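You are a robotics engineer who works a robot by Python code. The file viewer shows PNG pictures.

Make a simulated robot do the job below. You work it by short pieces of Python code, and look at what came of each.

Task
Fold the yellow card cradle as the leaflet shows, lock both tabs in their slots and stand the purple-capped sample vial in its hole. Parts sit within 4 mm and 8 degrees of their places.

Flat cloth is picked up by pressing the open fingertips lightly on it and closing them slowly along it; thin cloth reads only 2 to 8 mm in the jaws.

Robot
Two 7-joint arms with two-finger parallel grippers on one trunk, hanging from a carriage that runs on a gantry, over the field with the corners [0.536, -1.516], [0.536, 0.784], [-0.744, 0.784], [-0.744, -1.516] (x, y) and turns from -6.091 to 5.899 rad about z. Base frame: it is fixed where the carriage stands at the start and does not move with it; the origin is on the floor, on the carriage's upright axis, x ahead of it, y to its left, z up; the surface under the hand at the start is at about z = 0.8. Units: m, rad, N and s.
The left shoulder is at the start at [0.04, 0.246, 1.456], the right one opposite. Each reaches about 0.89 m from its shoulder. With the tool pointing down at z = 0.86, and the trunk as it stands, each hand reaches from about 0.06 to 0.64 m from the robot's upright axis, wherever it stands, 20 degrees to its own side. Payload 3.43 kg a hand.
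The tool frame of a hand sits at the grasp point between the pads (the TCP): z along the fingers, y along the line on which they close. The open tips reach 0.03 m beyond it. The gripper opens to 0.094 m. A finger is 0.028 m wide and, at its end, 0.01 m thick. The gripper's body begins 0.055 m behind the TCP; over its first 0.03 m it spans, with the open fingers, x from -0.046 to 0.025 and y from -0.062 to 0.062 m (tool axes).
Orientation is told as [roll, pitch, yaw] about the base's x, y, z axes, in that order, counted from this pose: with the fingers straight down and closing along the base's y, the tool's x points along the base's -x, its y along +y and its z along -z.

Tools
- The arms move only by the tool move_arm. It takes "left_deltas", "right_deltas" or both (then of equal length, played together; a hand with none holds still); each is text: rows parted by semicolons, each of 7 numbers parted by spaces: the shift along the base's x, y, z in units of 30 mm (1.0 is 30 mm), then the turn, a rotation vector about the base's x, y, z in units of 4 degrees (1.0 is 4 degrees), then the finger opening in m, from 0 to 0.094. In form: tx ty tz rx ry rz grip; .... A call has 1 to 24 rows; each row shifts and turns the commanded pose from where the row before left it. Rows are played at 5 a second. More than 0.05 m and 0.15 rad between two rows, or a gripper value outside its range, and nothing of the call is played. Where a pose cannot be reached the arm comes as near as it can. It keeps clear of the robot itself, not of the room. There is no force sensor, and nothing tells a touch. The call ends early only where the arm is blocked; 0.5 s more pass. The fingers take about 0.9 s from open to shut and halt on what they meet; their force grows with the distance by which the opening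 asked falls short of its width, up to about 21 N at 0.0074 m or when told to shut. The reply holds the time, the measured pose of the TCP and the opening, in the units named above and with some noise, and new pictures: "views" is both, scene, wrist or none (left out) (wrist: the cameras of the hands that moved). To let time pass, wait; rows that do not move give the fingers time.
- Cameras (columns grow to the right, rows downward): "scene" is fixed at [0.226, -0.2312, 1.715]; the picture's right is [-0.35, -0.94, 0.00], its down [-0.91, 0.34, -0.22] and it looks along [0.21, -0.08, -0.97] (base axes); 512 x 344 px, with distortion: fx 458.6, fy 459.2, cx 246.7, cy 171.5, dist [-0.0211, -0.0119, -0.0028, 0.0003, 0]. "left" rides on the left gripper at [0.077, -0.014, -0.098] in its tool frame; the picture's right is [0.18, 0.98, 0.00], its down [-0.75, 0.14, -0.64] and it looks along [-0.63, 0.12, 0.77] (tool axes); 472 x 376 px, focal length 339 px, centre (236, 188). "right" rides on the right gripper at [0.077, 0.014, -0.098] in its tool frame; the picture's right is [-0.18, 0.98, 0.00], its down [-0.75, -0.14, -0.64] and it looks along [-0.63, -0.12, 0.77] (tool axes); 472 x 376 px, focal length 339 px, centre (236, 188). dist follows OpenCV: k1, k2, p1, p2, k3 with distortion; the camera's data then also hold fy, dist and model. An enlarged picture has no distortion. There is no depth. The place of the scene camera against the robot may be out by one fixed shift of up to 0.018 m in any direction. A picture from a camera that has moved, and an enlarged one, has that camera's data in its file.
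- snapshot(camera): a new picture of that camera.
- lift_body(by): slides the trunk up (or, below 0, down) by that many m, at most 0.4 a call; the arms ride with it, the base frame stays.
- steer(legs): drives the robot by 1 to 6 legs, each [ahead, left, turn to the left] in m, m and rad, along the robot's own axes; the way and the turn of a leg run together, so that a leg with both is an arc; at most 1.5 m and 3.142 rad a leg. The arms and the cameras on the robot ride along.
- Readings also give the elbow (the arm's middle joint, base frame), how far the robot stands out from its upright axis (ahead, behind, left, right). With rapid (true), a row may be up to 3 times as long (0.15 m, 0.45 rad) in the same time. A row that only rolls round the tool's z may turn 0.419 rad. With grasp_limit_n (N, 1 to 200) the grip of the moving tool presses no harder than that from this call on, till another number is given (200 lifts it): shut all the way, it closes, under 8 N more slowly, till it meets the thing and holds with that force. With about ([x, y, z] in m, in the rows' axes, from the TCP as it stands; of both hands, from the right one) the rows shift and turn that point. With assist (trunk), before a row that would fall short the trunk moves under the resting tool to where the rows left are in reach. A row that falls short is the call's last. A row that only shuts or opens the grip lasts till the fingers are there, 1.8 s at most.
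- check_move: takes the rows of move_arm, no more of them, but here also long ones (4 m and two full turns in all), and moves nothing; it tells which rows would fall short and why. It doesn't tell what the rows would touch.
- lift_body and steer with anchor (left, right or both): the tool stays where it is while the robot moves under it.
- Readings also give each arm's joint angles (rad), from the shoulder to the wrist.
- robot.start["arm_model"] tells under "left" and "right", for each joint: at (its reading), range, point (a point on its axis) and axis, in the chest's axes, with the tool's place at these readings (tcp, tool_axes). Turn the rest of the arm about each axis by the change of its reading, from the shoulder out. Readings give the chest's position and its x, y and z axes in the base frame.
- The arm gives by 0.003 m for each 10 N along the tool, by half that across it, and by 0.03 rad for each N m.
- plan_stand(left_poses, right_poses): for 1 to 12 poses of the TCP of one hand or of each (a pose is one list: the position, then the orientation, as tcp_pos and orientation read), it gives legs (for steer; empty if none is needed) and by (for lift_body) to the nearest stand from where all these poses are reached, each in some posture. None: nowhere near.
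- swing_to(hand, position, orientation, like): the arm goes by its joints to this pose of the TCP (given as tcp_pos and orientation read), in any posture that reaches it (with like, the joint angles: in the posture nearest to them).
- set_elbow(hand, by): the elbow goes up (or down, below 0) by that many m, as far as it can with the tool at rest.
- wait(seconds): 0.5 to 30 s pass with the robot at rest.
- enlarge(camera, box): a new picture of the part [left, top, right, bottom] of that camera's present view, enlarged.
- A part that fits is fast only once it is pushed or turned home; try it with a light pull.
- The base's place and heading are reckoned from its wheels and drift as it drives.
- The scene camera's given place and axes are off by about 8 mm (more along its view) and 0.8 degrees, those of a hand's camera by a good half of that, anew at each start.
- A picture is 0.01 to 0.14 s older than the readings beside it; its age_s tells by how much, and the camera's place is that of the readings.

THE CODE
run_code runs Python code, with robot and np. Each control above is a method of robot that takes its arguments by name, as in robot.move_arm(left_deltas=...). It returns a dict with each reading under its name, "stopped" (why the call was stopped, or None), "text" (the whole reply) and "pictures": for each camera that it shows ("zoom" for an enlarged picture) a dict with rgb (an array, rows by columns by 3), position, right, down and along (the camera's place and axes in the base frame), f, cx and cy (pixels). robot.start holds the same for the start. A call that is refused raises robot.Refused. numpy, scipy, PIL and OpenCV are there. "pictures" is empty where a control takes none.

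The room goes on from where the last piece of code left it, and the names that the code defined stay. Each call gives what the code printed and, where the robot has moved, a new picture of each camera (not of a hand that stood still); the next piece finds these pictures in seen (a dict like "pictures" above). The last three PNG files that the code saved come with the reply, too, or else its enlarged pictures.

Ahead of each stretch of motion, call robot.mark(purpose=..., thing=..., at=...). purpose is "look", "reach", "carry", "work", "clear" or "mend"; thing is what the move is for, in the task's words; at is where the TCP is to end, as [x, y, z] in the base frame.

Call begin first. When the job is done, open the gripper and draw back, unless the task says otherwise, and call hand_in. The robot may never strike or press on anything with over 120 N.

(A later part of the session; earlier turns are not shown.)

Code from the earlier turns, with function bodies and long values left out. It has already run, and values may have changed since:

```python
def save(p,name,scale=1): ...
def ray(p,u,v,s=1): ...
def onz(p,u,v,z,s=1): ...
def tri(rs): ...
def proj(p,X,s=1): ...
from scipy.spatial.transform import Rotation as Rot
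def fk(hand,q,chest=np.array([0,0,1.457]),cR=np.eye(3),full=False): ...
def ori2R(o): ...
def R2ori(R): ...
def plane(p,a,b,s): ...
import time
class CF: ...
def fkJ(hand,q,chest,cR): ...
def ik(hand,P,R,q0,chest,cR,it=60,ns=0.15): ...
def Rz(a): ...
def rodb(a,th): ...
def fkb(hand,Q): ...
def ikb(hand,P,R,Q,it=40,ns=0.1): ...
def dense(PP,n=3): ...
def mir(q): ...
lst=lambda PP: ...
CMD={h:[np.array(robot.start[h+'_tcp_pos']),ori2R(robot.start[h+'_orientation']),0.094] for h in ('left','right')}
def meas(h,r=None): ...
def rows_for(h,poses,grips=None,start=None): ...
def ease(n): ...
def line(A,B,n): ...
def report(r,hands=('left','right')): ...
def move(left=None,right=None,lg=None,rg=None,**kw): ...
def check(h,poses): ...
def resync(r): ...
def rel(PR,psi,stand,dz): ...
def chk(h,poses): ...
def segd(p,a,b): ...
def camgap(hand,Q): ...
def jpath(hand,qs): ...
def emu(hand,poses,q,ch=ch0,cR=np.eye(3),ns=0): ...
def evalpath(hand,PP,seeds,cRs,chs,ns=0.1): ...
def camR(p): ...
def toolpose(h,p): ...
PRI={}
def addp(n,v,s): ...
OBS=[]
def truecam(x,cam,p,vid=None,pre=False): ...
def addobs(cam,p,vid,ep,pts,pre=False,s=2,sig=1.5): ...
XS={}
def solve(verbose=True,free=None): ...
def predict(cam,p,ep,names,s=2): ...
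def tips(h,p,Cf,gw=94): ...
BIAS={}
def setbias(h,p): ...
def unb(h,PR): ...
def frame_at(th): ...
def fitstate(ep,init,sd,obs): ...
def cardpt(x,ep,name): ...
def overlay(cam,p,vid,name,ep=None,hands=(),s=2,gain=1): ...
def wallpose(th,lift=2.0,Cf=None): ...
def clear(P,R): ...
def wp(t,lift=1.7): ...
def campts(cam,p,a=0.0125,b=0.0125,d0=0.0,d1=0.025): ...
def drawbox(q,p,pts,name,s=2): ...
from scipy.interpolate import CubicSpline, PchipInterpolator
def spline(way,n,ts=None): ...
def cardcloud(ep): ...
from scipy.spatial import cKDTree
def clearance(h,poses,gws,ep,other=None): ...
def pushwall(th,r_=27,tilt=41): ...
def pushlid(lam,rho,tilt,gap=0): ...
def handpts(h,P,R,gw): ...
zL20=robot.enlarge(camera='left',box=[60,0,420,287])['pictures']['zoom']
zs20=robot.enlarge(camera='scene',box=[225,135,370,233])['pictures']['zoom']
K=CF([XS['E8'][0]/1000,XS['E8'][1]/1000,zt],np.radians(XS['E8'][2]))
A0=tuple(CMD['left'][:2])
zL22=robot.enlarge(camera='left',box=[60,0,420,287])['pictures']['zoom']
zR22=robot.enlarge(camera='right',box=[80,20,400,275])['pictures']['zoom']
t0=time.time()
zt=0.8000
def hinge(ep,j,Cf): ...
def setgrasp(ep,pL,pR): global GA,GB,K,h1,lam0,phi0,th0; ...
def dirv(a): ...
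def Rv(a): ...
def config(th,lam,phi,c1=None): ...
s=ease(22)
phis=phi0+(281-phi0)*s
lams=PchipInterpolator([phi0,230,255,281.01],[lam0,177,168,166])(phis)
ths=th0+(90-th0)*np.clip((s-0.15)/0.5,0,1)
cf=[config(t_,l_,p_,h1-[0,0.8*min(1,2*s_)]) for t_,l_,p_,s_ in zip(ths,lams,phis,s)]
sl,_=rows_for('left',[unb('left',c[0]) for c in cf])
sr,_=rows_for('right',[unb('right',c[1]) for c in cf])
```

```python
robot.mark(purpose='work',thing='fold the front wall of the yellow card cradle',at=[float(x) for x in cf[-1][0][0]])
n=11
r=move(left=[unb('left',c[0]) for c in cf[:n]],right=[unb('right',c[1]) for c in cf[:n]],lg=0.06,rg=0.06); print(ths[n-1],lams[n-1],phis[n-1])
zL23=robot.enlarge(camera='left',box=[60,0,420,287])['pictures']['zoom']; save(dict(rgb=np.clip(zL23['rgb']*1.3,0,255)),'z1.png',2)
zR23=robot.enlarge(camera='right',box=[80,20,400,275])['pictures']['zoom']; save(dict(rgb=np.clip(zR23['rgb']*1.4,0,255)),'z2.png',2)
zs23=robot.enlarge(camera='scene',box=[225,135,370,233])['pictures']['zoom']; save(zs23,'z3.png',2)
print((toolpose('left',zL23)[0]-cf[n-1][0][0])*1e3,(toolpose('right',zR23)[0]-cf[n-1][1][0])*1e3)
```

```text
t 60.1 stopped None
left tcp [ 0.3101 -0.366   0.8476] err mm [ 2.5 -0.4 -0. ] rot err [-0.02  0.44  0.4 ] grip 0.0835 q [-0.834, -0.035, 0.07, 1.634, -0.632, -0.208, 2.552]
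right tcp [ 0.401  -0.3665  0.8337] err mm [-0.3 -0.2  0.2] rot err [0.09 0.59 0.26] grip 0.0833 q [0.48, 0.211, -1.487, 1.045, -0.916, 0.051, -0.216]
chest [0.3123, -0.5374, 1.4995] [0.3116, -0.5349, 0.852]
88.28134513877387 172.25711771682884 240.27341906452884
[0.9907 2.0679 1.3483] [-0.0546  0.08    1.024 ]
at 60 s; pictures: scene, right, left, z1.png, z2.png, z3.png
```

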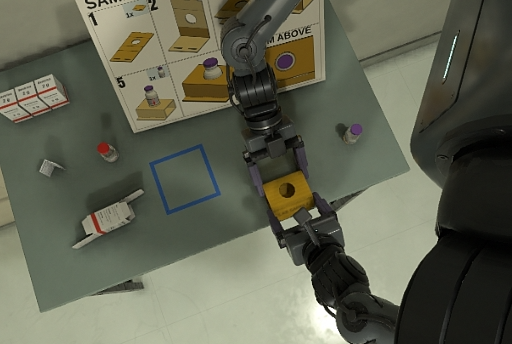

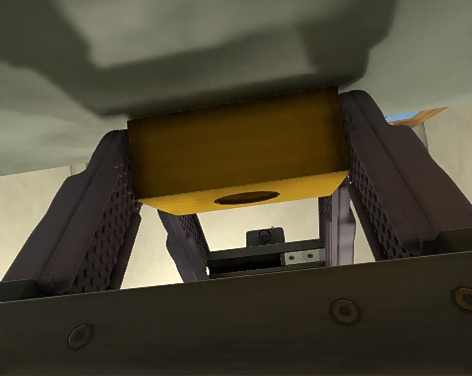

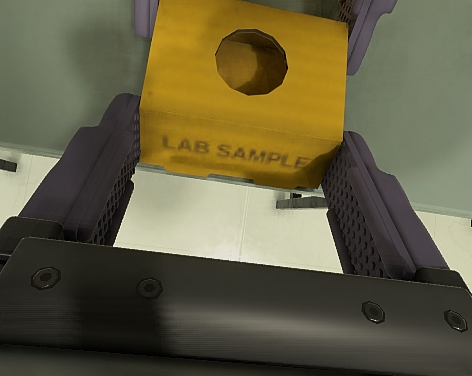

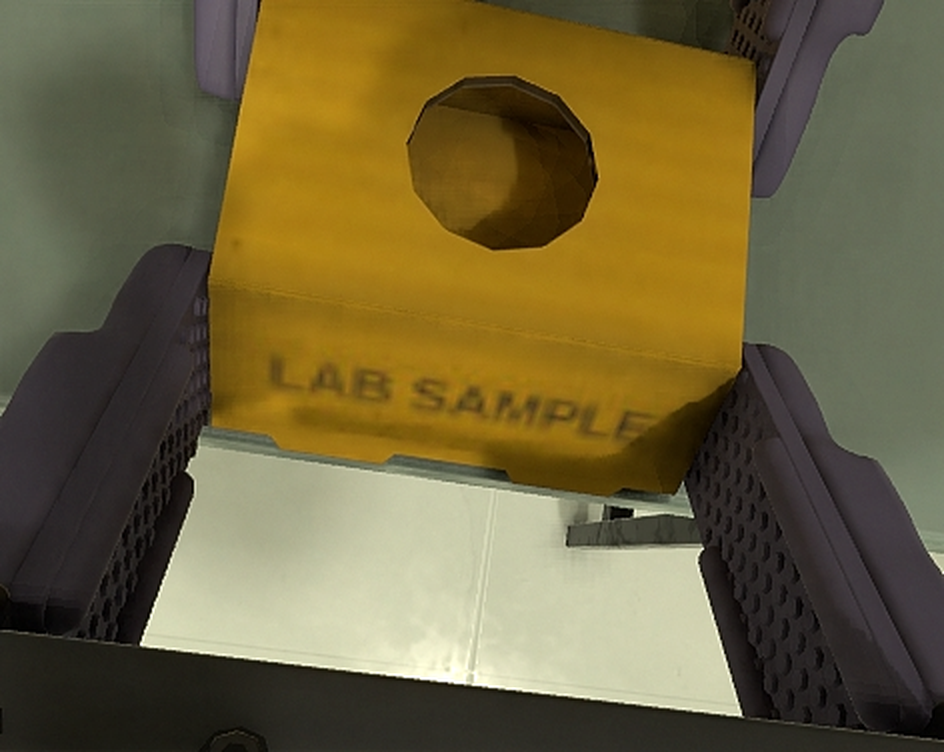

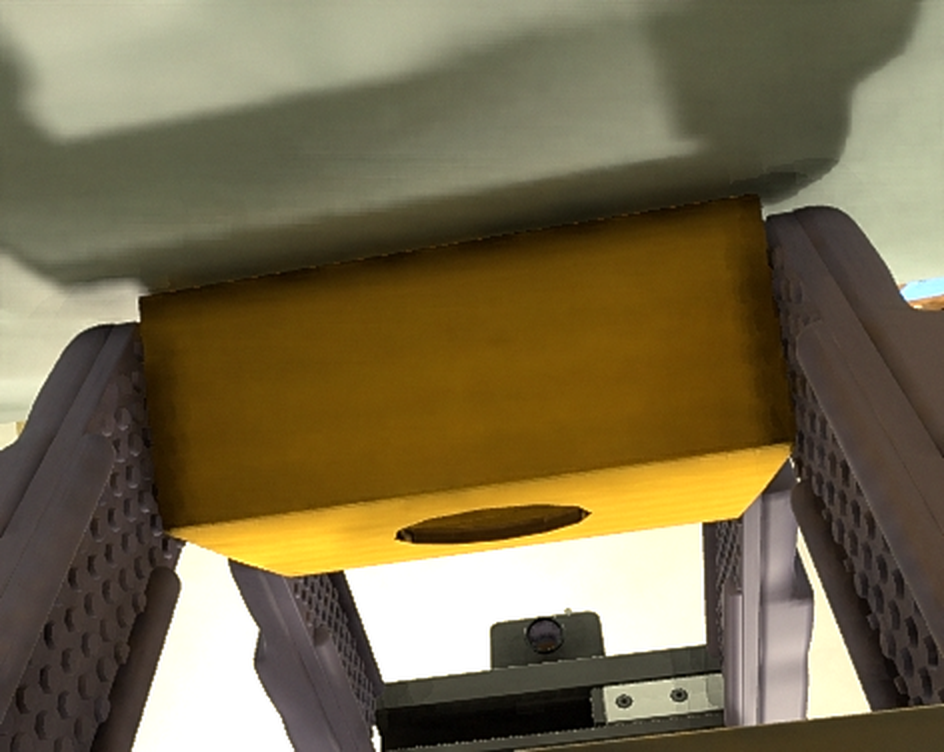

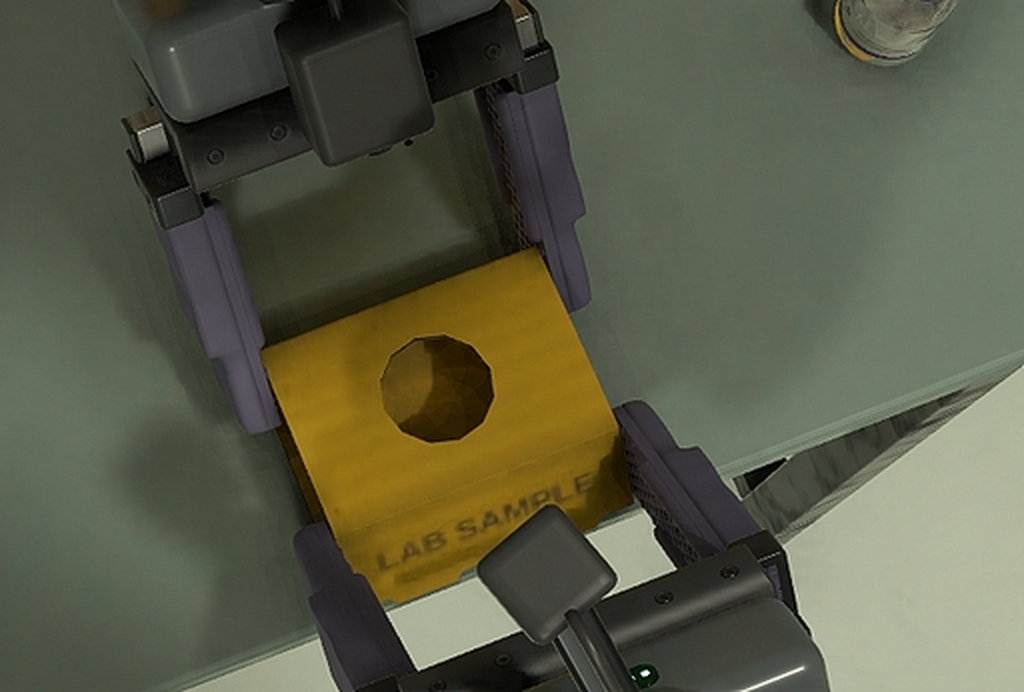

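```python
fitstate('E10',[388.8,-366.9,0,88,85,58,1,0.7],[3,3,3,5,20,20,1.0,1.0],[('right',zR23,'vR23',{'c1L_':(139,297),'c1R_':(759,195),'c3L_':(288,577),'c3R_':(742,517),'holL_':(493,524)}),
 ('left',zL23,'vL23',{'holL_':(502,162),'FL_':(212,426),'FR_':(677,493),'toL_':(279,448),'tiL_':(384,464),'tiR_':(511,483),'toR_':(609,496)}),
 ('scene',zs23,None,{'holL_':(437,388),'tiL_':(460,582),'toL_':(394,606),'FR_':(634,502)})])
overlay('left',zL23,'vL23','z1.png','E10',[(toolpose('left',zL23),83.5)],gain=1.3)
E=XS['E10']; print('phi',E[3]+E[4]+E[5]+E[7]); Kt=CF([E[0]/1000,E[1]/1000,zt],np.radians(E[2])); print(tips('left',zL23,Kt,83.5),hinge('E10',3,Kt))
```

```text
right vR23 E10 rms 1.5 worst holL_ 2.7
  left vL23 E10 rms 1.45 worst toL_ 2.6
  scene None E10 rms 1.97 worst toL_ 3.1
E10 [ 387.97 -366.11   -0.06   86.17   86.5    57.69    1.5     0.63] sd [0.65 0.31 0.19 1.62 1.21 1.02 0.42 0.98]

phi 230.98695675495745
{(1, 1): [-48.1, -40.4, 37.3], (1, -1): [-48.4, 43.1, 37.4], (-1, 1): [-67.5, -40.4, 18.3], (-1, -1): [-67.8, 43.1, 18.4]} [-54.0812  40.3827]
at 60 s; pictures: z1.png
```

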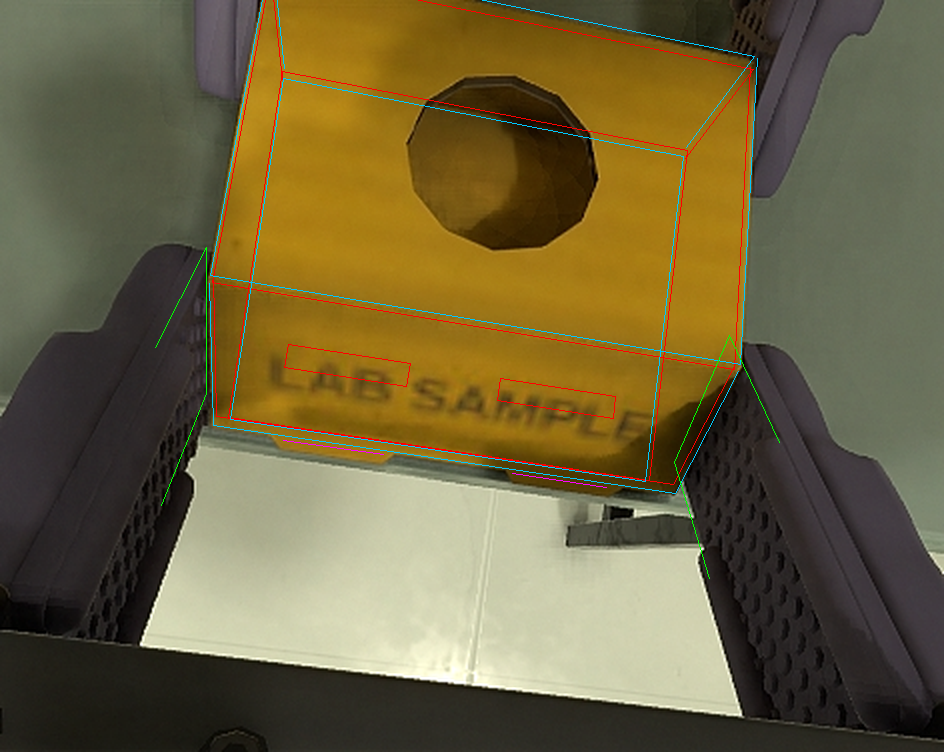

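```python
setgrasp('E10',zL23,zR23)
BIAS['left']=(np.array([0.0008,0.0,0.0008]),Rz(np.radians(0.25))); setbias('right',zR23)
s=ease(13); phis=phi0+(278-phi0)*s; lams=lam0+(164-lam0)*np.clip(s*1.5,0,1); ths=th0+(90-th0)*np.clip(s*1.5,0,1)
cf=[config(t_,l_,p_,h1-[0,1.0*min(1,2*s_)]) for t_,l_,p_,s_ in zip(ths,lams,phis,s)]
pl_=[unb('left',(c[0][0]+0.002*min(1,3*s_)*K.u,c[0][1])) for c,s_ in zip(cf,s)]; pr_=[unb('right',c[1]) for c in cf]
for i in range(0,13,3):
    A,B,tip=cf[i]; H=handpts('left',*A,0.083); Aall=np.vstack(list(H.values()))
    print(i,round(phis[i]),round(lams[i]),'tab tip',tip.round(1),'finger zmin',((H['fin'][:,2].min()-zt)*1e3).round(1),'table',((Aall[Aall[:,0]>0.31,2].min()-zt)*1e3).round(1))
sl,_=rows_for('left',pl_); sr,_=rows_for('right',pr_); t_=robot.check_move(left_deltas=sl,right_deltas=sr)['text']; print(t_)
if 'every row' in t_:
    r=move(left=pl_,right=pr_,lg=0.06,rg=0.06,grasp_limit_n=22)
    zL24=robot.enlarge(camera='left',box=[60,0,420,287])['pictures']['zoom']; save(dict(rgb=np.clip(zL24['rgb']*1.3,0,255)),'z1.png',2)
    zR24=robot.enlarge(camera='right',box=[80,20,400,275])['pictures']['zoom']; save(dict(rgb=np.clip(zR24['rgb']*1.4,0,255)),'z2.png',2)
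    zs24=robot.enlarge(camera='scene',box=[235,160,335,228])['pictures']['zoom']; save(zs24,'z3.png',2)
    print((toolpose('left',zL24)[0]-cf[-1][0][0])*1e3,(toolpose('right',zR24)[0]-cf[-1][1][0])*1e3)
```

```text
th,lam,phi 86.79797319762909 173.29313214033277 230.98695675495745 h1 [0.     2.8307] h3 [-54.0812  40.3827]
right bias [-1.1 -0.5  1. ] [-0.05  0.54  0.18]
0 233 173 tab tip [-73.4  15.1] finger zmin 18.0 table 18.0
3 244 170 tab tip [-68.6  14.6] finger zmin 18.7 table 18.7
6 257 166 tab tip [-61.5  15.4] finger zmin 20.6 table 20.6
9 269 164 tab tip [-54.4  16.1] finger zmin 22.2 table 22.2
12 278 164 tab tip [-49.5  16.5] finger zmin 20.5 table 22.1
every row is in reach
t 63.2 stopped None
left tcp [ 0.3119 -0.3629  0.8377] err mm [0.2 1.9 2.3] rot err [-0.   -0.01  0.39] grip 0.0834 q [-0.192, 0.23, -0.628, 0.483, -0.899, 1.328, 2.335]
right tcp [ 0.4009 -0.3664  0.8332] err mm [ 1.4 -0.1  0.1] rot err [-0.06  0.3  -0.16] grip 0.0832 q [0.475, 0.225, -1.489, 1.101, -0.895, -0.037, -0.178]
chest [0.3122, -0.5374, 1.4995] [0.3116, -0.5348, 0.852]
[1.9694 0.6615 1.4226] [ 1.2868  0.8172 -0.5052]
at 63 s; pictures: scene, right, left, z1.png, z2.png, z3.png
```

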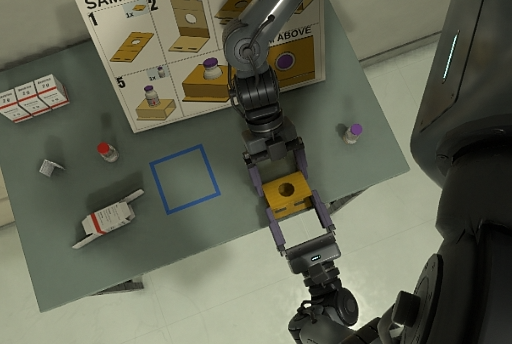

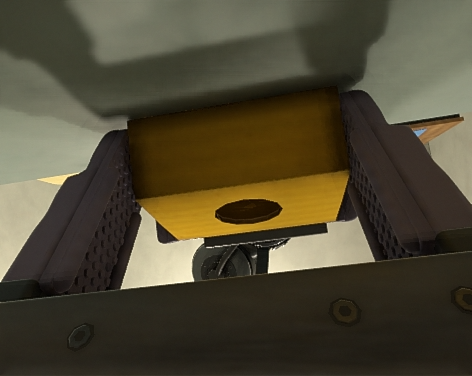

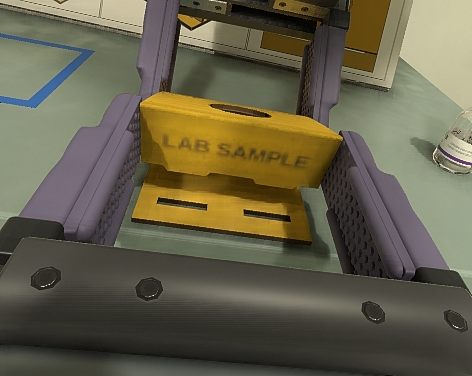

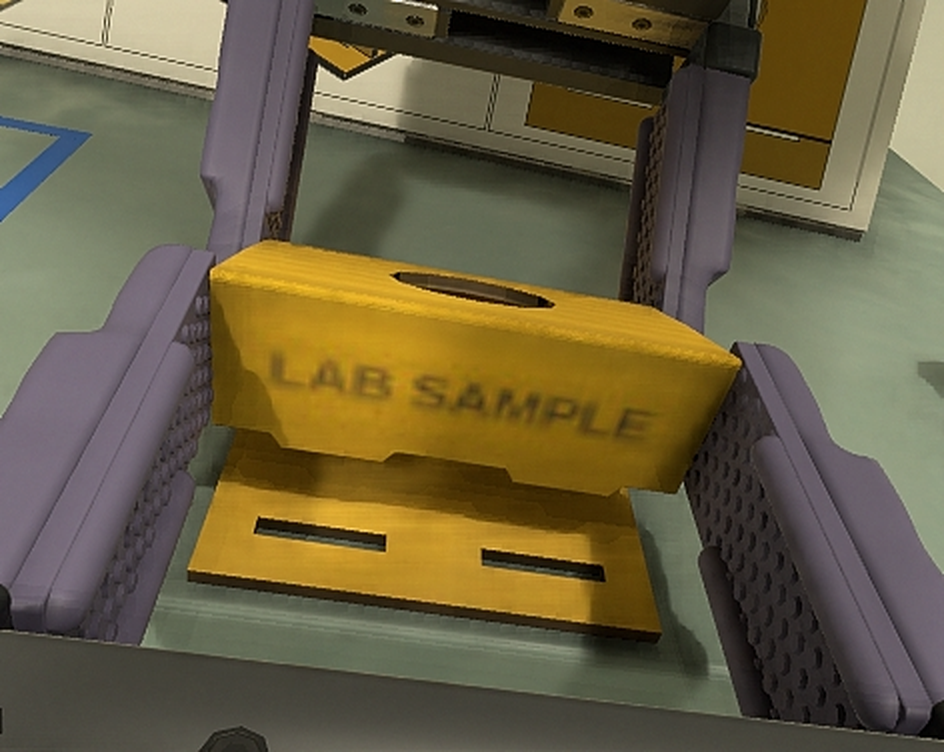

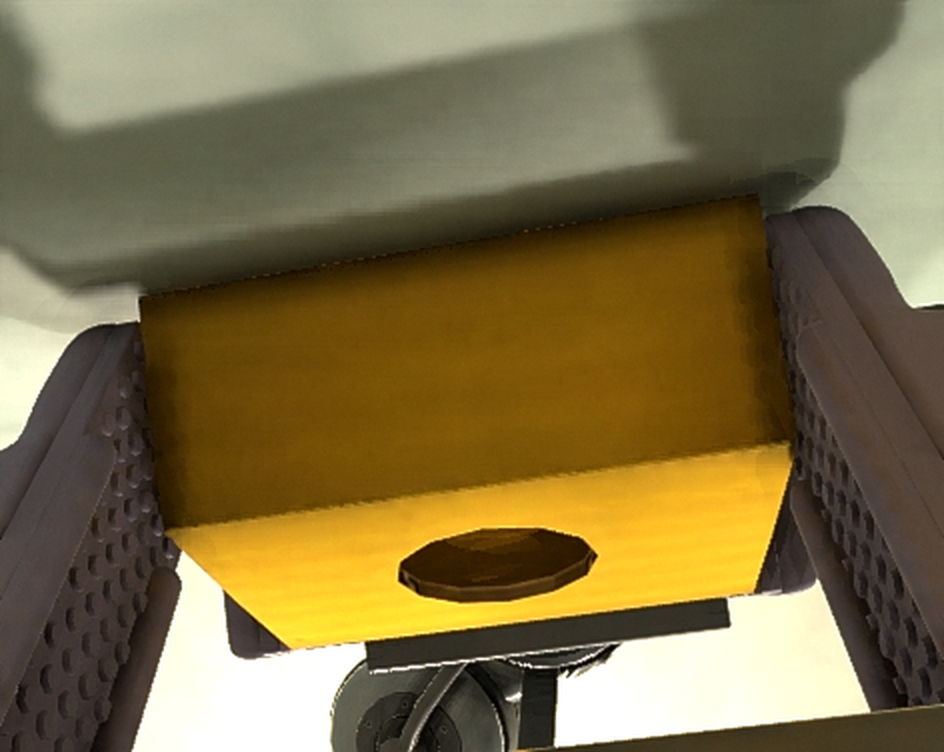

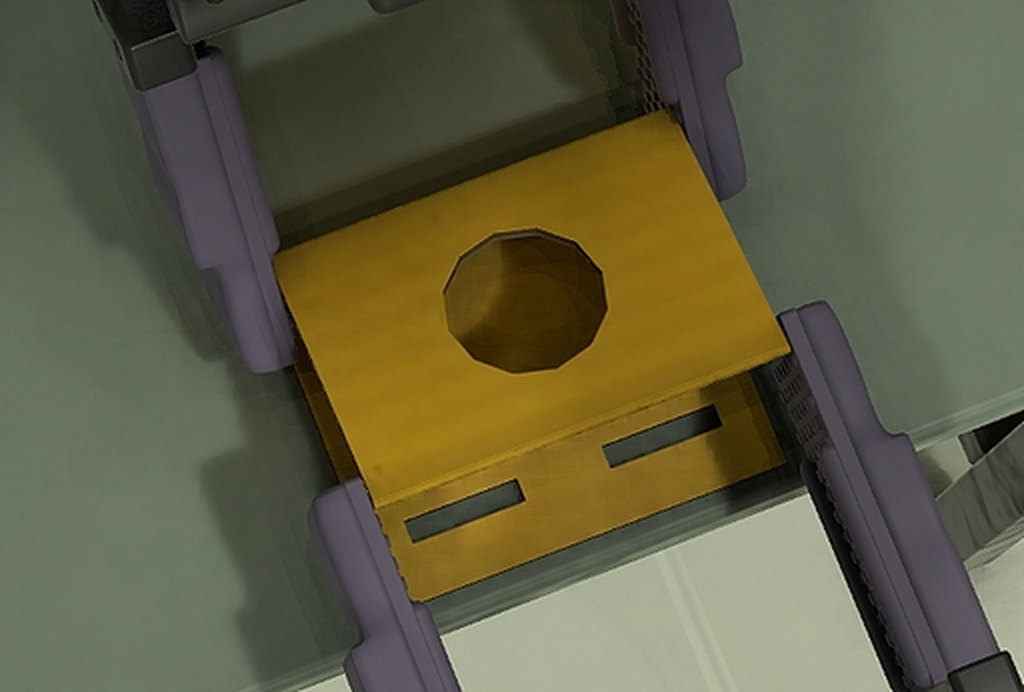

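```python
fitstate('E11',[389,-366.3,0,90,74,114,0.5,0.4],[3,3,3,5,20,20,1.0,1.0],[('right',zR24,'vR24',{'c1L_':(139,297),'c1R_':(759,195),'c3L_':(292,649),'c3R_':(755,593),'holL_':(497,565)}),
 ('left',zL24,'vL24',{'FL_':(213,425),'FR_':(676,492),'toL_':(280,447),'tiL_':(384,463),'tiR_':(511,482),'toR_':(608,495),'BL':(188,570),'BR':(660,633),'BL_':(189,580),'BR_':(659,642),'sioL':(257,517),'siiL':(386,535),'soiL':(386,552),'sooL':(253,533),'siiR':(482,548),'sioR':(602,565),'sooR':(605,581),'soiR':(483,565)}),
 ('scene',zs24,None,{'holL_':(526,301),'sioL':(404,520),'siiL':(517,478),'soiL':(525,501),'sooL':(413,543),'siiR':(601,446),'sioR':(713,403),'sooR':(722,426),'soiR':(610,468),'BR':(785,462),'BL':(419,602)})])
overlay('left',zL24,'vL24','z1.png','E11',[(toolpose('left',zL24),83.5)],gain=1.3)
setgrasp('E11',zL24,zR24); print(XS['vL24'],XS['vR24']); print([K.inv(cardpt(XS,'E11',k)).round(1) for k in ('toL','toL_','sioL','sooL')])
```

```text
right vR24 E11 rms 1.65 worst holL_ 4.6
  left vL24 E11 rms 0.93 worst BR 2.1
  scene None E11 rms 6.15 worst BL 27.1
E11 [ 389.6  -365.32   -0.47   90.79   72.24  115.93    0.43   -0.21] sd [0.14 0.19 0.16 0.8  0.82 1.07 0.39 0.45]

th,lam,phi 90.57929195182048 162.81875480296205 278.74828388363505 h1 [0.     1.7606] h3 [-54.0053  49.397 ]
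[-0.409  -0.6971 -0.458  -0.0092  0.027  -0.0274] [-0.0878  0.5855  0.3322  0.0124  0.0144 -0.0214]
[array([-48. ,  29.9,  17.7]), array([-50.4,  29.9,  17.4]), array([-53.6,  32.8,   3.1]), array([-58.1,  32.8,   3.1])]
at 63 s; pictures: z1.png
```

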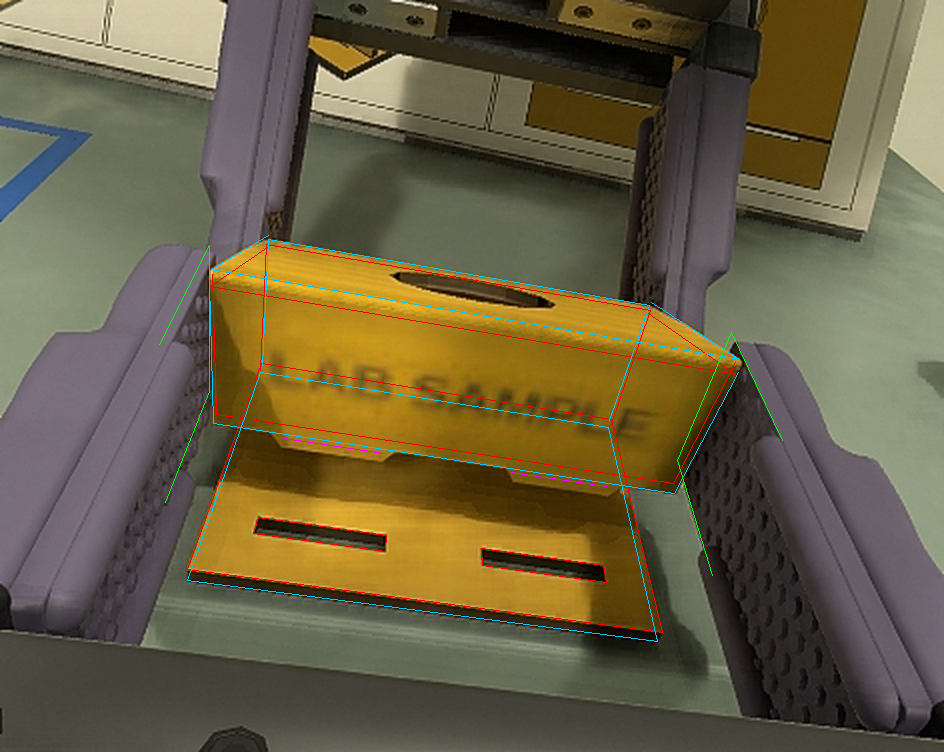

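```python
setbias('left',zL24); setbias('right',zR24)
s=ease(8); phis=phi0+(270-phi0)*s; lams=lam0+(176-lam0)*s; ths=th0+(90-th0)*s
cf=[config(t_,l_,p_) for t_,l_,p_ in zip(ths,lams,phis)]; print('tab tip',cf[-1][2])
robot.mark(purpose='work',thing='lock both tabs in their slots',at=[float(x) for x in config(90,180,270)[0][0]])
r=move(left=[unb('left',c[0]) for c in cf],right=[unb('right',c[1]) for c in cf],lg=0.06,rg=0.06)
zL25=robot.enlarge(camera='left',box=[120,70,360,261])['pictures']['zoom']; save(dict(rgb=np.clip(zL25['rgb']*1.3,0,255)),'z1.png',2)
zR25=robot.enlarge(camera='right',box=[80,20,400,275])['pictures']['zoom']; save(dict(rgb=np.clip(zR25['rgb']*1.4,0,255)),'z2.png',2)
zs25=robot.enlarge(camera='scene',box=[235,160,335,228])['pictures']['zoom']; save(zs25,'z3.png',2)
print((toolpose('left',zL25)[0]-cf[-1][0][0])*1e3,(toolpose('right',zR25)[0]-cf[-1][1][0])*1e3)
```

```text
left bias [0.8 0.7 2.2] [0.06 0.02 0.17]
right bias [0.1 0.4 0.5] [ 0.01  0.23 -0.14]
tab tip [-56.0625   4.5021]
t 65.0 stopped None
left tcp [ 0.3088 -0.3646  0.8294] err mm [0.7 0.1 3. ] rot err [ 0.1  -0.71  0.14] grip 0.0834 q [-0.319, 0.202, -0.257, 0.621, -1.089, 0.937, 2.199]
right tcp [ 0.4001 -0.3651  0.8345] err mm [0.3 1.2 1.5] rot err [ 0.02 -0.34 -0.12] grip 0.0833 q [0.475, 0.227, -1.489, 1.107, -0.895, -0.04, -0.178]
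chest [0.3125, -0.5373, 1.4994] [0.3116, -0.5349, 0.852]
[ 1.0833 -0.6289  0.5625] [0.6315 0.5937 0.6246]
at 65 s; pictures: scene, left, z1.png, z2.png, z3.png
```

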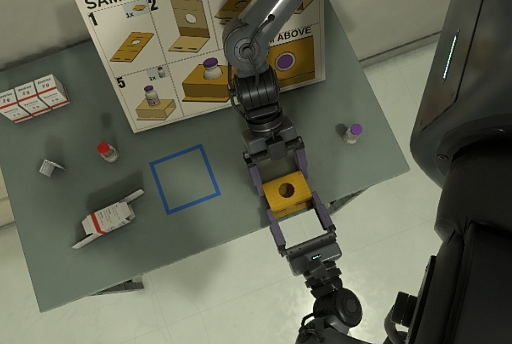

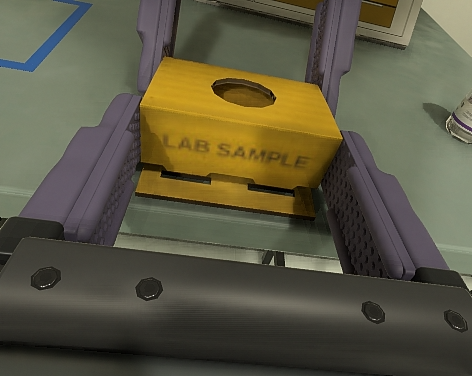

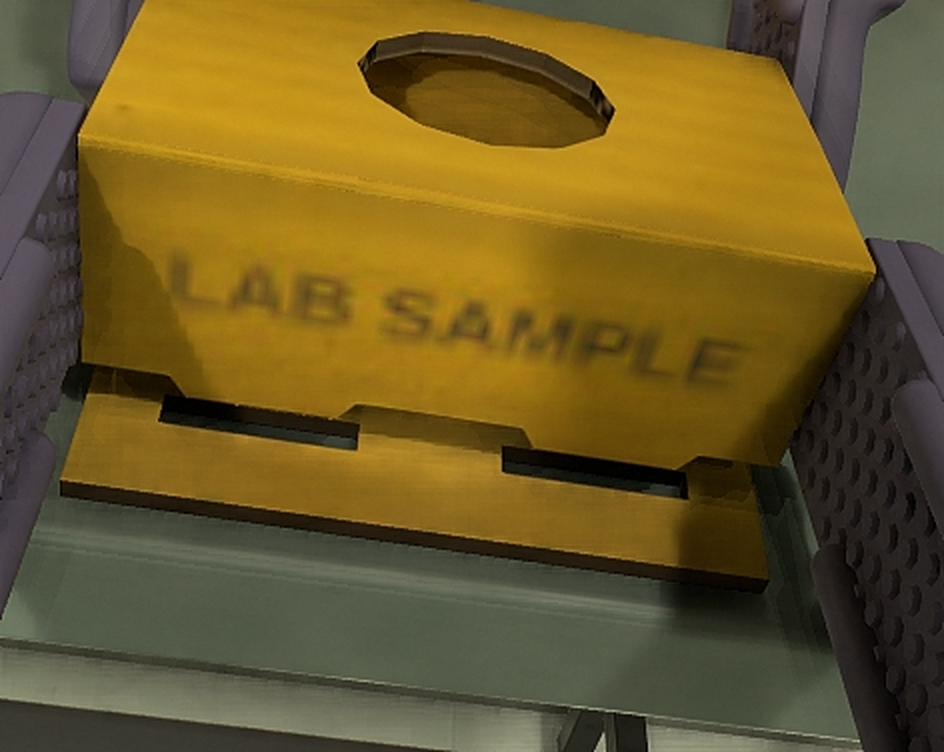

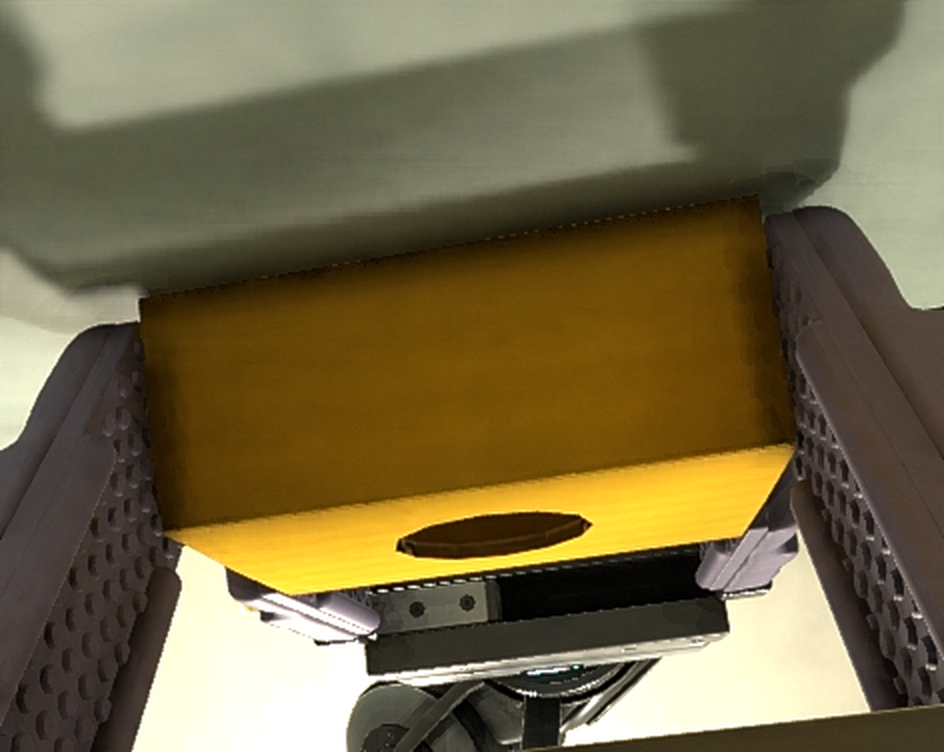

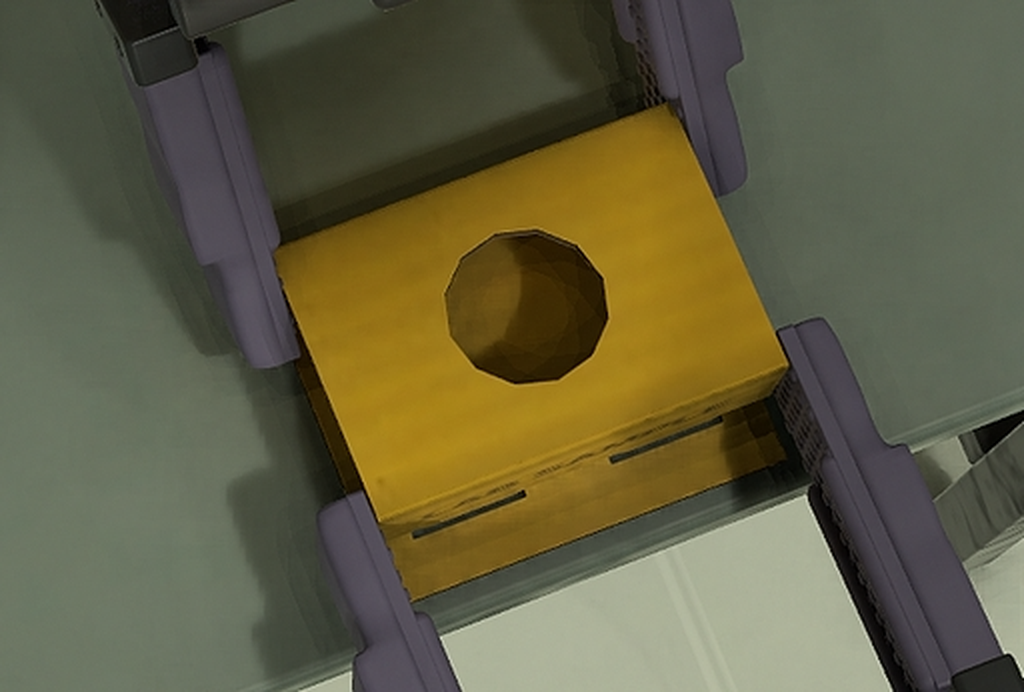

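```python
fitstate('E12',[389.8,-365.3,-0.4,90,86,94,0.5,0.4],[3,3,3,5,20,20,1.0,1.0],[('right',zR25,'vR25',{'c1L_':(139,299),'c1R_':(759,196),'c3L_':(285,596),'c3R_':(743,538)}),
 ('left',zL25,'vL25',{'FL_':(82,361),'FR_':(777,464),'toL_':(184,395),'tiL_':(338,419),'tiR_':(531,449),'toR_':(676,470),'BL':(61,480),'BR':(768,579),'BL_':(61,495),'BR_':(766,593),'soiL':(358,450),'sooL':(159,421),'siiR':(502,446),'siiL':(359,424),'sooR':(688,499),'soiR':(502,471)}),
 ('scene',zs25,None,{'holL_':(527,306),'soiL':(526,497),'sooL':(414,539),'sooR':(723,422),'soiR':(611,464),'BR':(786,459)})])
setgrasp('E12',zL25,zR25); print([K.inv(cardpt(XS,'E12',k)).round(1) for k in ('toL','toL_','sioL','sooL')]); print(tips('left',zL25,K,83.4))
```

```text
right vR25 E12 rms 1.34 worst c3L_ 3.1
  left vL25 E12 rms 1.1 worst BR 2.5
  scene None E12 rms 0.79 worst holL_ 1.6
E12 [ 390.25 -365.72   -0.58   89.31   84.13   95.38    0.44    0.22] sd [0.17 0.2  0.14 0.78 0.8  0.96 0.38 0.39]

th,lam,phi 89.53426605787628 173.66315740549402 269.0402018570338 h1 [0.     1.7634] h3 [-55.6038  39.0023]
[array([-55. ,  29.9,   6.8]), array([-57.4,  29.9,   6.8]), array([-53.6,  32.8,   2.7]), array([-58.1,  32.8,   2.7])]
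{(1, 1): [-48.5, -41.2, 39.2], (1, -1): [-49.3, 42.2, 39.3], (-1, 1): [-51.6, -41.2, 12.2], (-1, -1): [-52.4, 42.2, 12.3]}
at 65 s; pictures: none, as the robot has not moved
```

```python
setbias('left',zL25); setbias('right',zR25)
s=ease(6); phis=phi0+(270.5-phi0)*np.clip(2*s,0,1); lams=lam0+(182.5-lam0)*s
cf=[config(th0,l_,p_) for l_,p_ in zip(lams,phis)]; print('tab tip',cf[-1][2])
r=move(left=[unb('left',c[0]) for c in cf],lg=0.06)
zL26=robot.enlarge(camera='left',box=[120,70,360,261])['pictures']['zoom']; save(dict(rgb=np.clip(zL26['rgb']*1.3,0,255)),'z1.png',2)
zR26=robot.enlarge(camera='right',box=[80,20,400,275])['pictures']['zoom']; save(dict(rgb=np.clip(zR26['rgb']*1.4,0,255)),'z2.png',2)
zs26=robot.enlarge(camera='scene',box=[235,160,335,228])['pictures']['zoom']; save(zs26,'z3.png',2)
print((toolpose('left',zL26)[0]-cf[-1][0][0])*1e3,tips('left',zL26,K,83.4))
```

```text
left bias [1.9 0.  2.8] [ 0.1  -0.7   0.06]
right bias [0.8 0.9 1.1] [ 0.12 -0.49 -0.17]
tab tip [-55.6125  -1.8665]
t 66.5 stopped None
left tcp [ 0.3082 -0.365   0.8213] err mm [ 0.1 -0.3  4.2] rot err [ 0.06 -0.8   0.03] grip 0.0833 q [-0.236, 0.216, -0.447, 0.503, -1.0, 1.121, 2.25]
chest [0.3123, -0.5373, 1.4996] [0.3116, -0.5349, 0.852]
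[-1.6746 -0.1924  2.7897] {(1, 1): [-50.6, -41.4, 33.6], (1, -1): [-51.3, 42.0, 33.7], (-1, 1): [-52.9, -41.4, 6.6], (-1, -1): [-53.6, 42.0, 6.6]}
at 67 s; pictures: scene, left, z1.png, z2.png, z3.png
```

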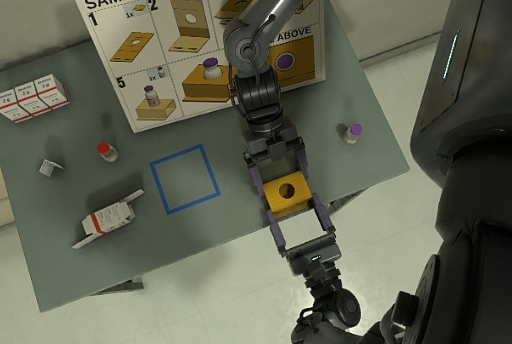

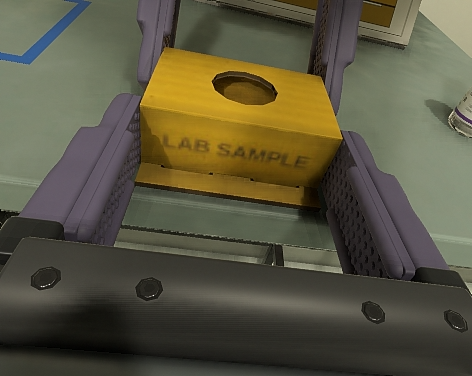

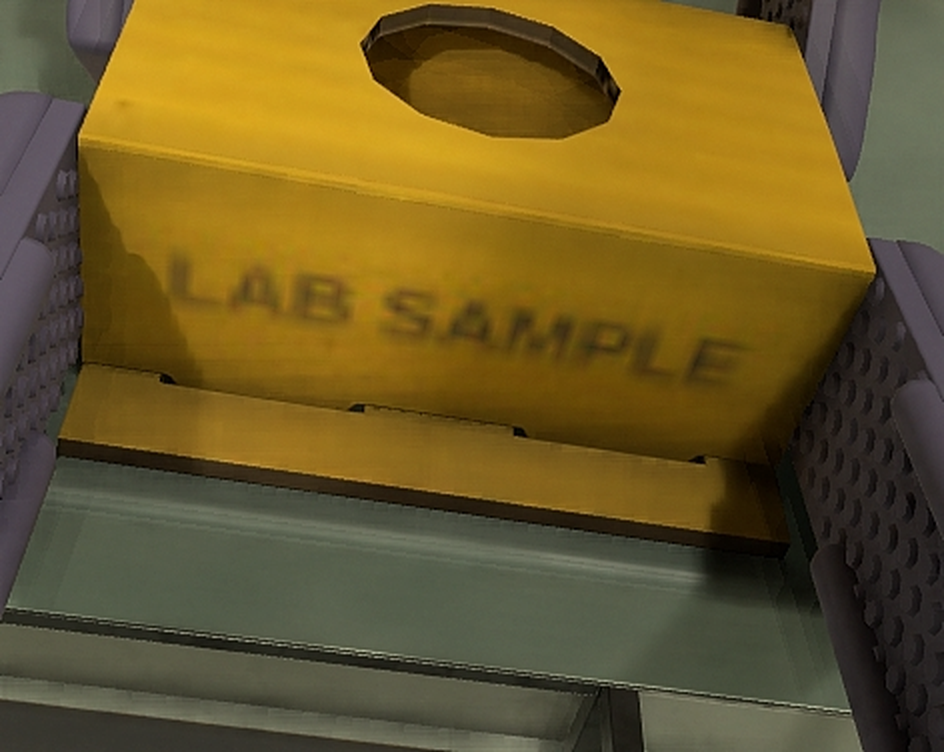

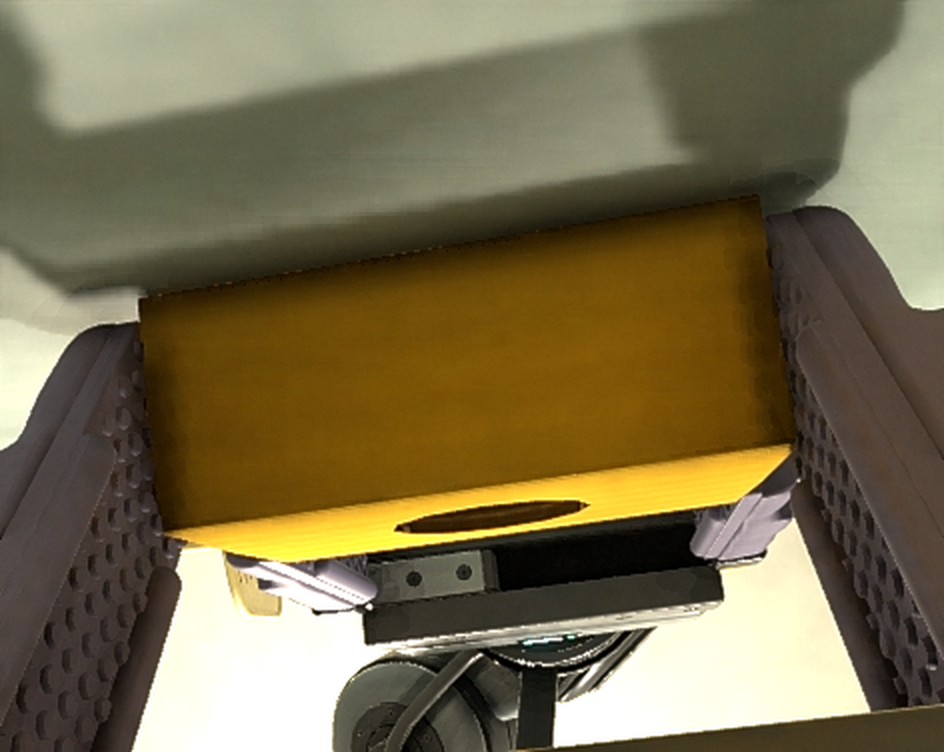

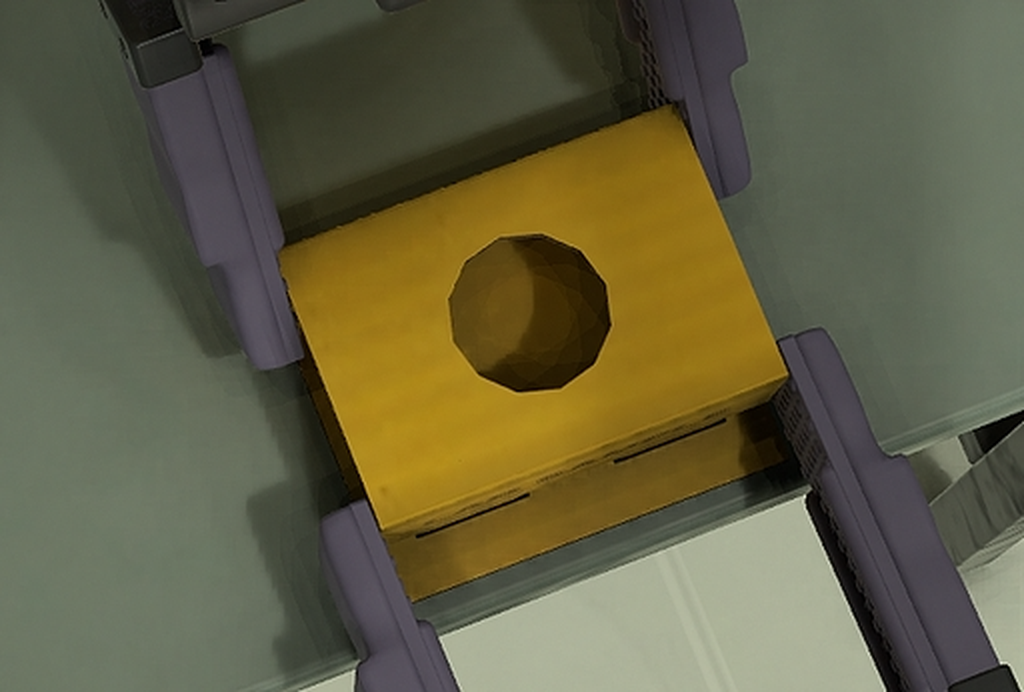

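```python
fitstate('E13',[390,-365.7,-0.5,90,90,90,0.5,0.4],[3,3,3,5,20,20,1.0,1.0],[('right',zR26,'vR26',{'c1L_':(139,299),'c1R_':(759,196)}),
 ('left',zL26,'vL26',{'FL_':(82,361),'FR_':(777,464),'BL':(57,438),'BR':(789,541),'BL_':(57,454),'BR_':(787,555),'soiL':(364,413),'sooL':(160,383),'sooR':(706,463),'soiR':(513,435)}),
 ('scene',zs26,None,{'holL_':(529,313),'soiL':(529,497),'sooL':(417,539),'sooR':(726,422),'soiR':(615,464),'BR':(789,459)})])
Kt=CF([XS['E13'][0]/1000,XS['E13'][1]/1000,zt],np.radians(XS['E13'][2])); print([Kt.inv(cardpt(XS,'E13',k)).round(1) for k in ('toL','toL_','FL_','sioL','sooL')])
A0=tuple(CMD['left'][:2]); A1=(A0[0]-np.array([0,0,0.004]),A0[1])
r=move(left=line(A0,A1,3),lg=0.06)
zL27=robot.enlarge(camera='left',box=[120,70,360,261])['pictures']['zoom']; save(dict(rgb=np.clip(zL27['rgb']*1.3,0,255)),'z1.png',2)
zz=robot.enlarge(camera='left',box=[190,150,270,214])['pictures']['zoom']; save(dict(rgb=np.clip(zz['rgb']*1.3,0,255)),'z2.png',2)
print(tips('left',zL27,K,83.4))
```

```text
right vR26 E13 rms 1.0 worst c1R_ 1.9
  left vL26 E13 rms 1.04 worst BR_ 2.9
  scene None E13 rms 0.3 worst soiR 0.6
E13 [ 389.84 -366.23   -0.47   90.34   90.01   90.7     0.26   -0.21] sd [0.17 0.21 0.15 0.87 1.04 1.16 0.4  0.48]

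[array([-54.7,  29.9,   0.3]), array([-57.1,  29.9,   0.3]), array([-57.1,  41.8,   3.6]), array([-53.6,  32.8,   2.9]), array([-58.1,  32.8,   2.9])]
t 67.4 stopped None
left tcp [ 0.3091 -0.3657  0.8203] err mm [ 1.  -1.   7.2] rot err [-0.19 -1.32  0.05] grip 0.0833 q [-0.215, 0.216, -0.503, 0.473, -0.962, 1.176, 2.283]
chest [0.3122, -0.5373, 1.4999] [0.3116, -0.5349, 0.852]
{(1, 1): [-50.7, -42.4, 32.8], (1, -1): [-51.5, 41.0, 32.4], (-1, 1): [-52.8, -42.5, 5.7], (-1, -1): [-53.5, 40.9, 5.3]}
at 67 s; pictures: scene, left, z1.png, z2.png
```

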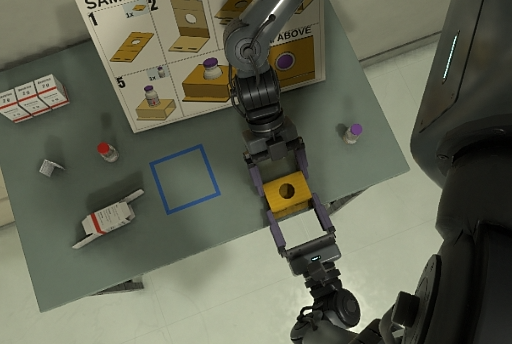

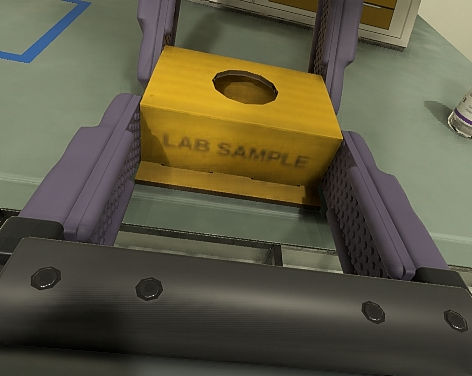

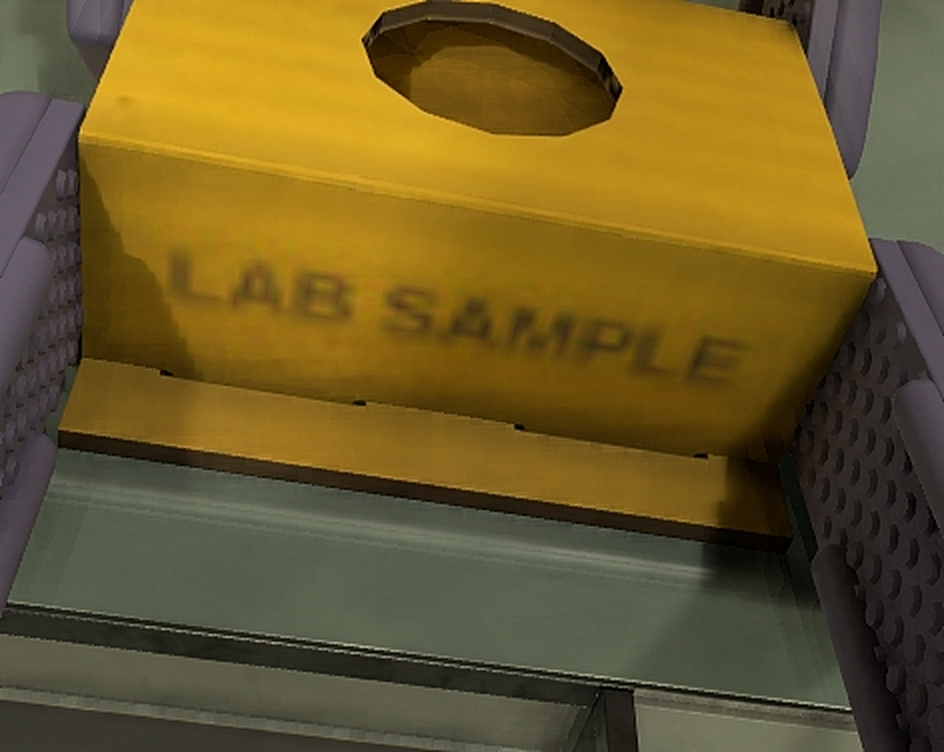

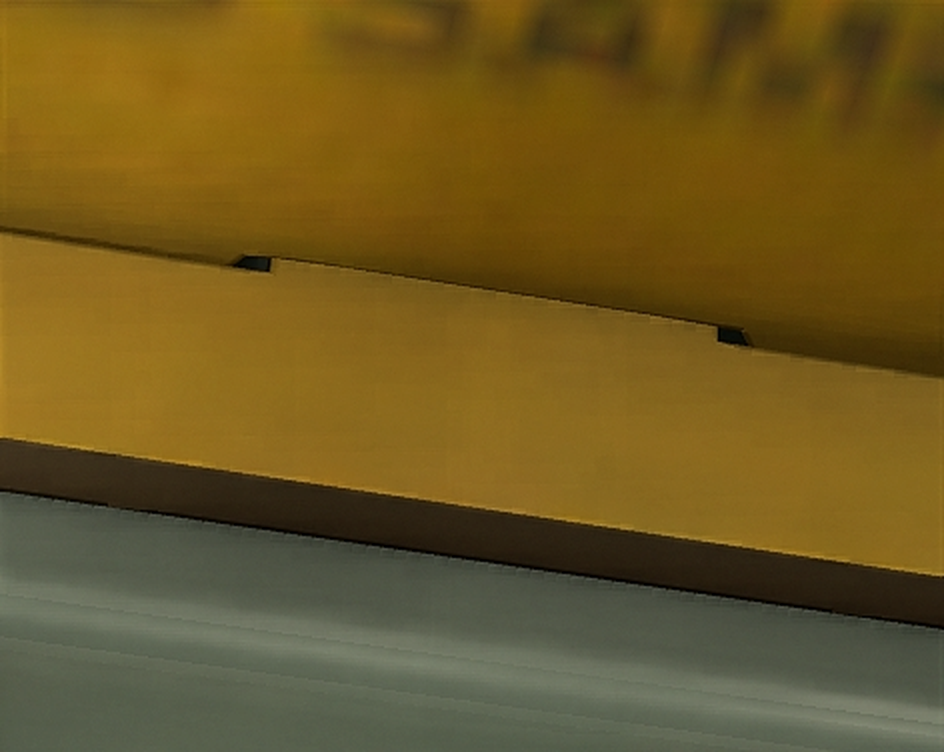

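```python
robot.mark(purpose='work',thing='try the locked tabs with a light pull',at=[float(x) for x in meas('left')[0]+np.array([0,0,0.003])])
A0=tuple(CMD['left'][:2]); A1=(A0[0]+np.array([0,0,0.0095]),A0[1])
r=move(left=line(A0,A1,4),lg=0.06)
zL28=robot.enlarge(camera='left',box=[120,70,360,261])['pictures']['zoom']; save(dict(rgb=np.clip(zL28['rgb']*1.3,0,255)),'z1.png',2)
zz=robot.enlarge(camera='left',box=[190,150,270,214])['pictures']['zoom']; save(dict(rgb=np.clip(zz['rgb']*1.3,0,255)),'z2.png',2)
print(tips('left',zL28,K,83.4))
```

```text
t 68.7 stopped None
left tcp [ 0.3076 -0.3656  0.8244] err mm [-0.5 -0.9  1.8] rot err [-0.07  0.35  0.28] grip 0.0832 q [-0.265, 0.209, -0.358, 0.538, -1.051, 1.037, 2.215]
chest [0.3123, -0.5375, 1.4995] [0.3116, -0.5349, 0.852]
{(1, 1): [-50.6, -41.4, 33.8], (1, -1): [-51.5, 42.0, 33.6], (-1, 1): [-53.5, -41.5, 6.8], (-1, -1): [-54.4, 41.9, 6.6]}
at 69 s; pictures: scene, z1.png, z2.png
```

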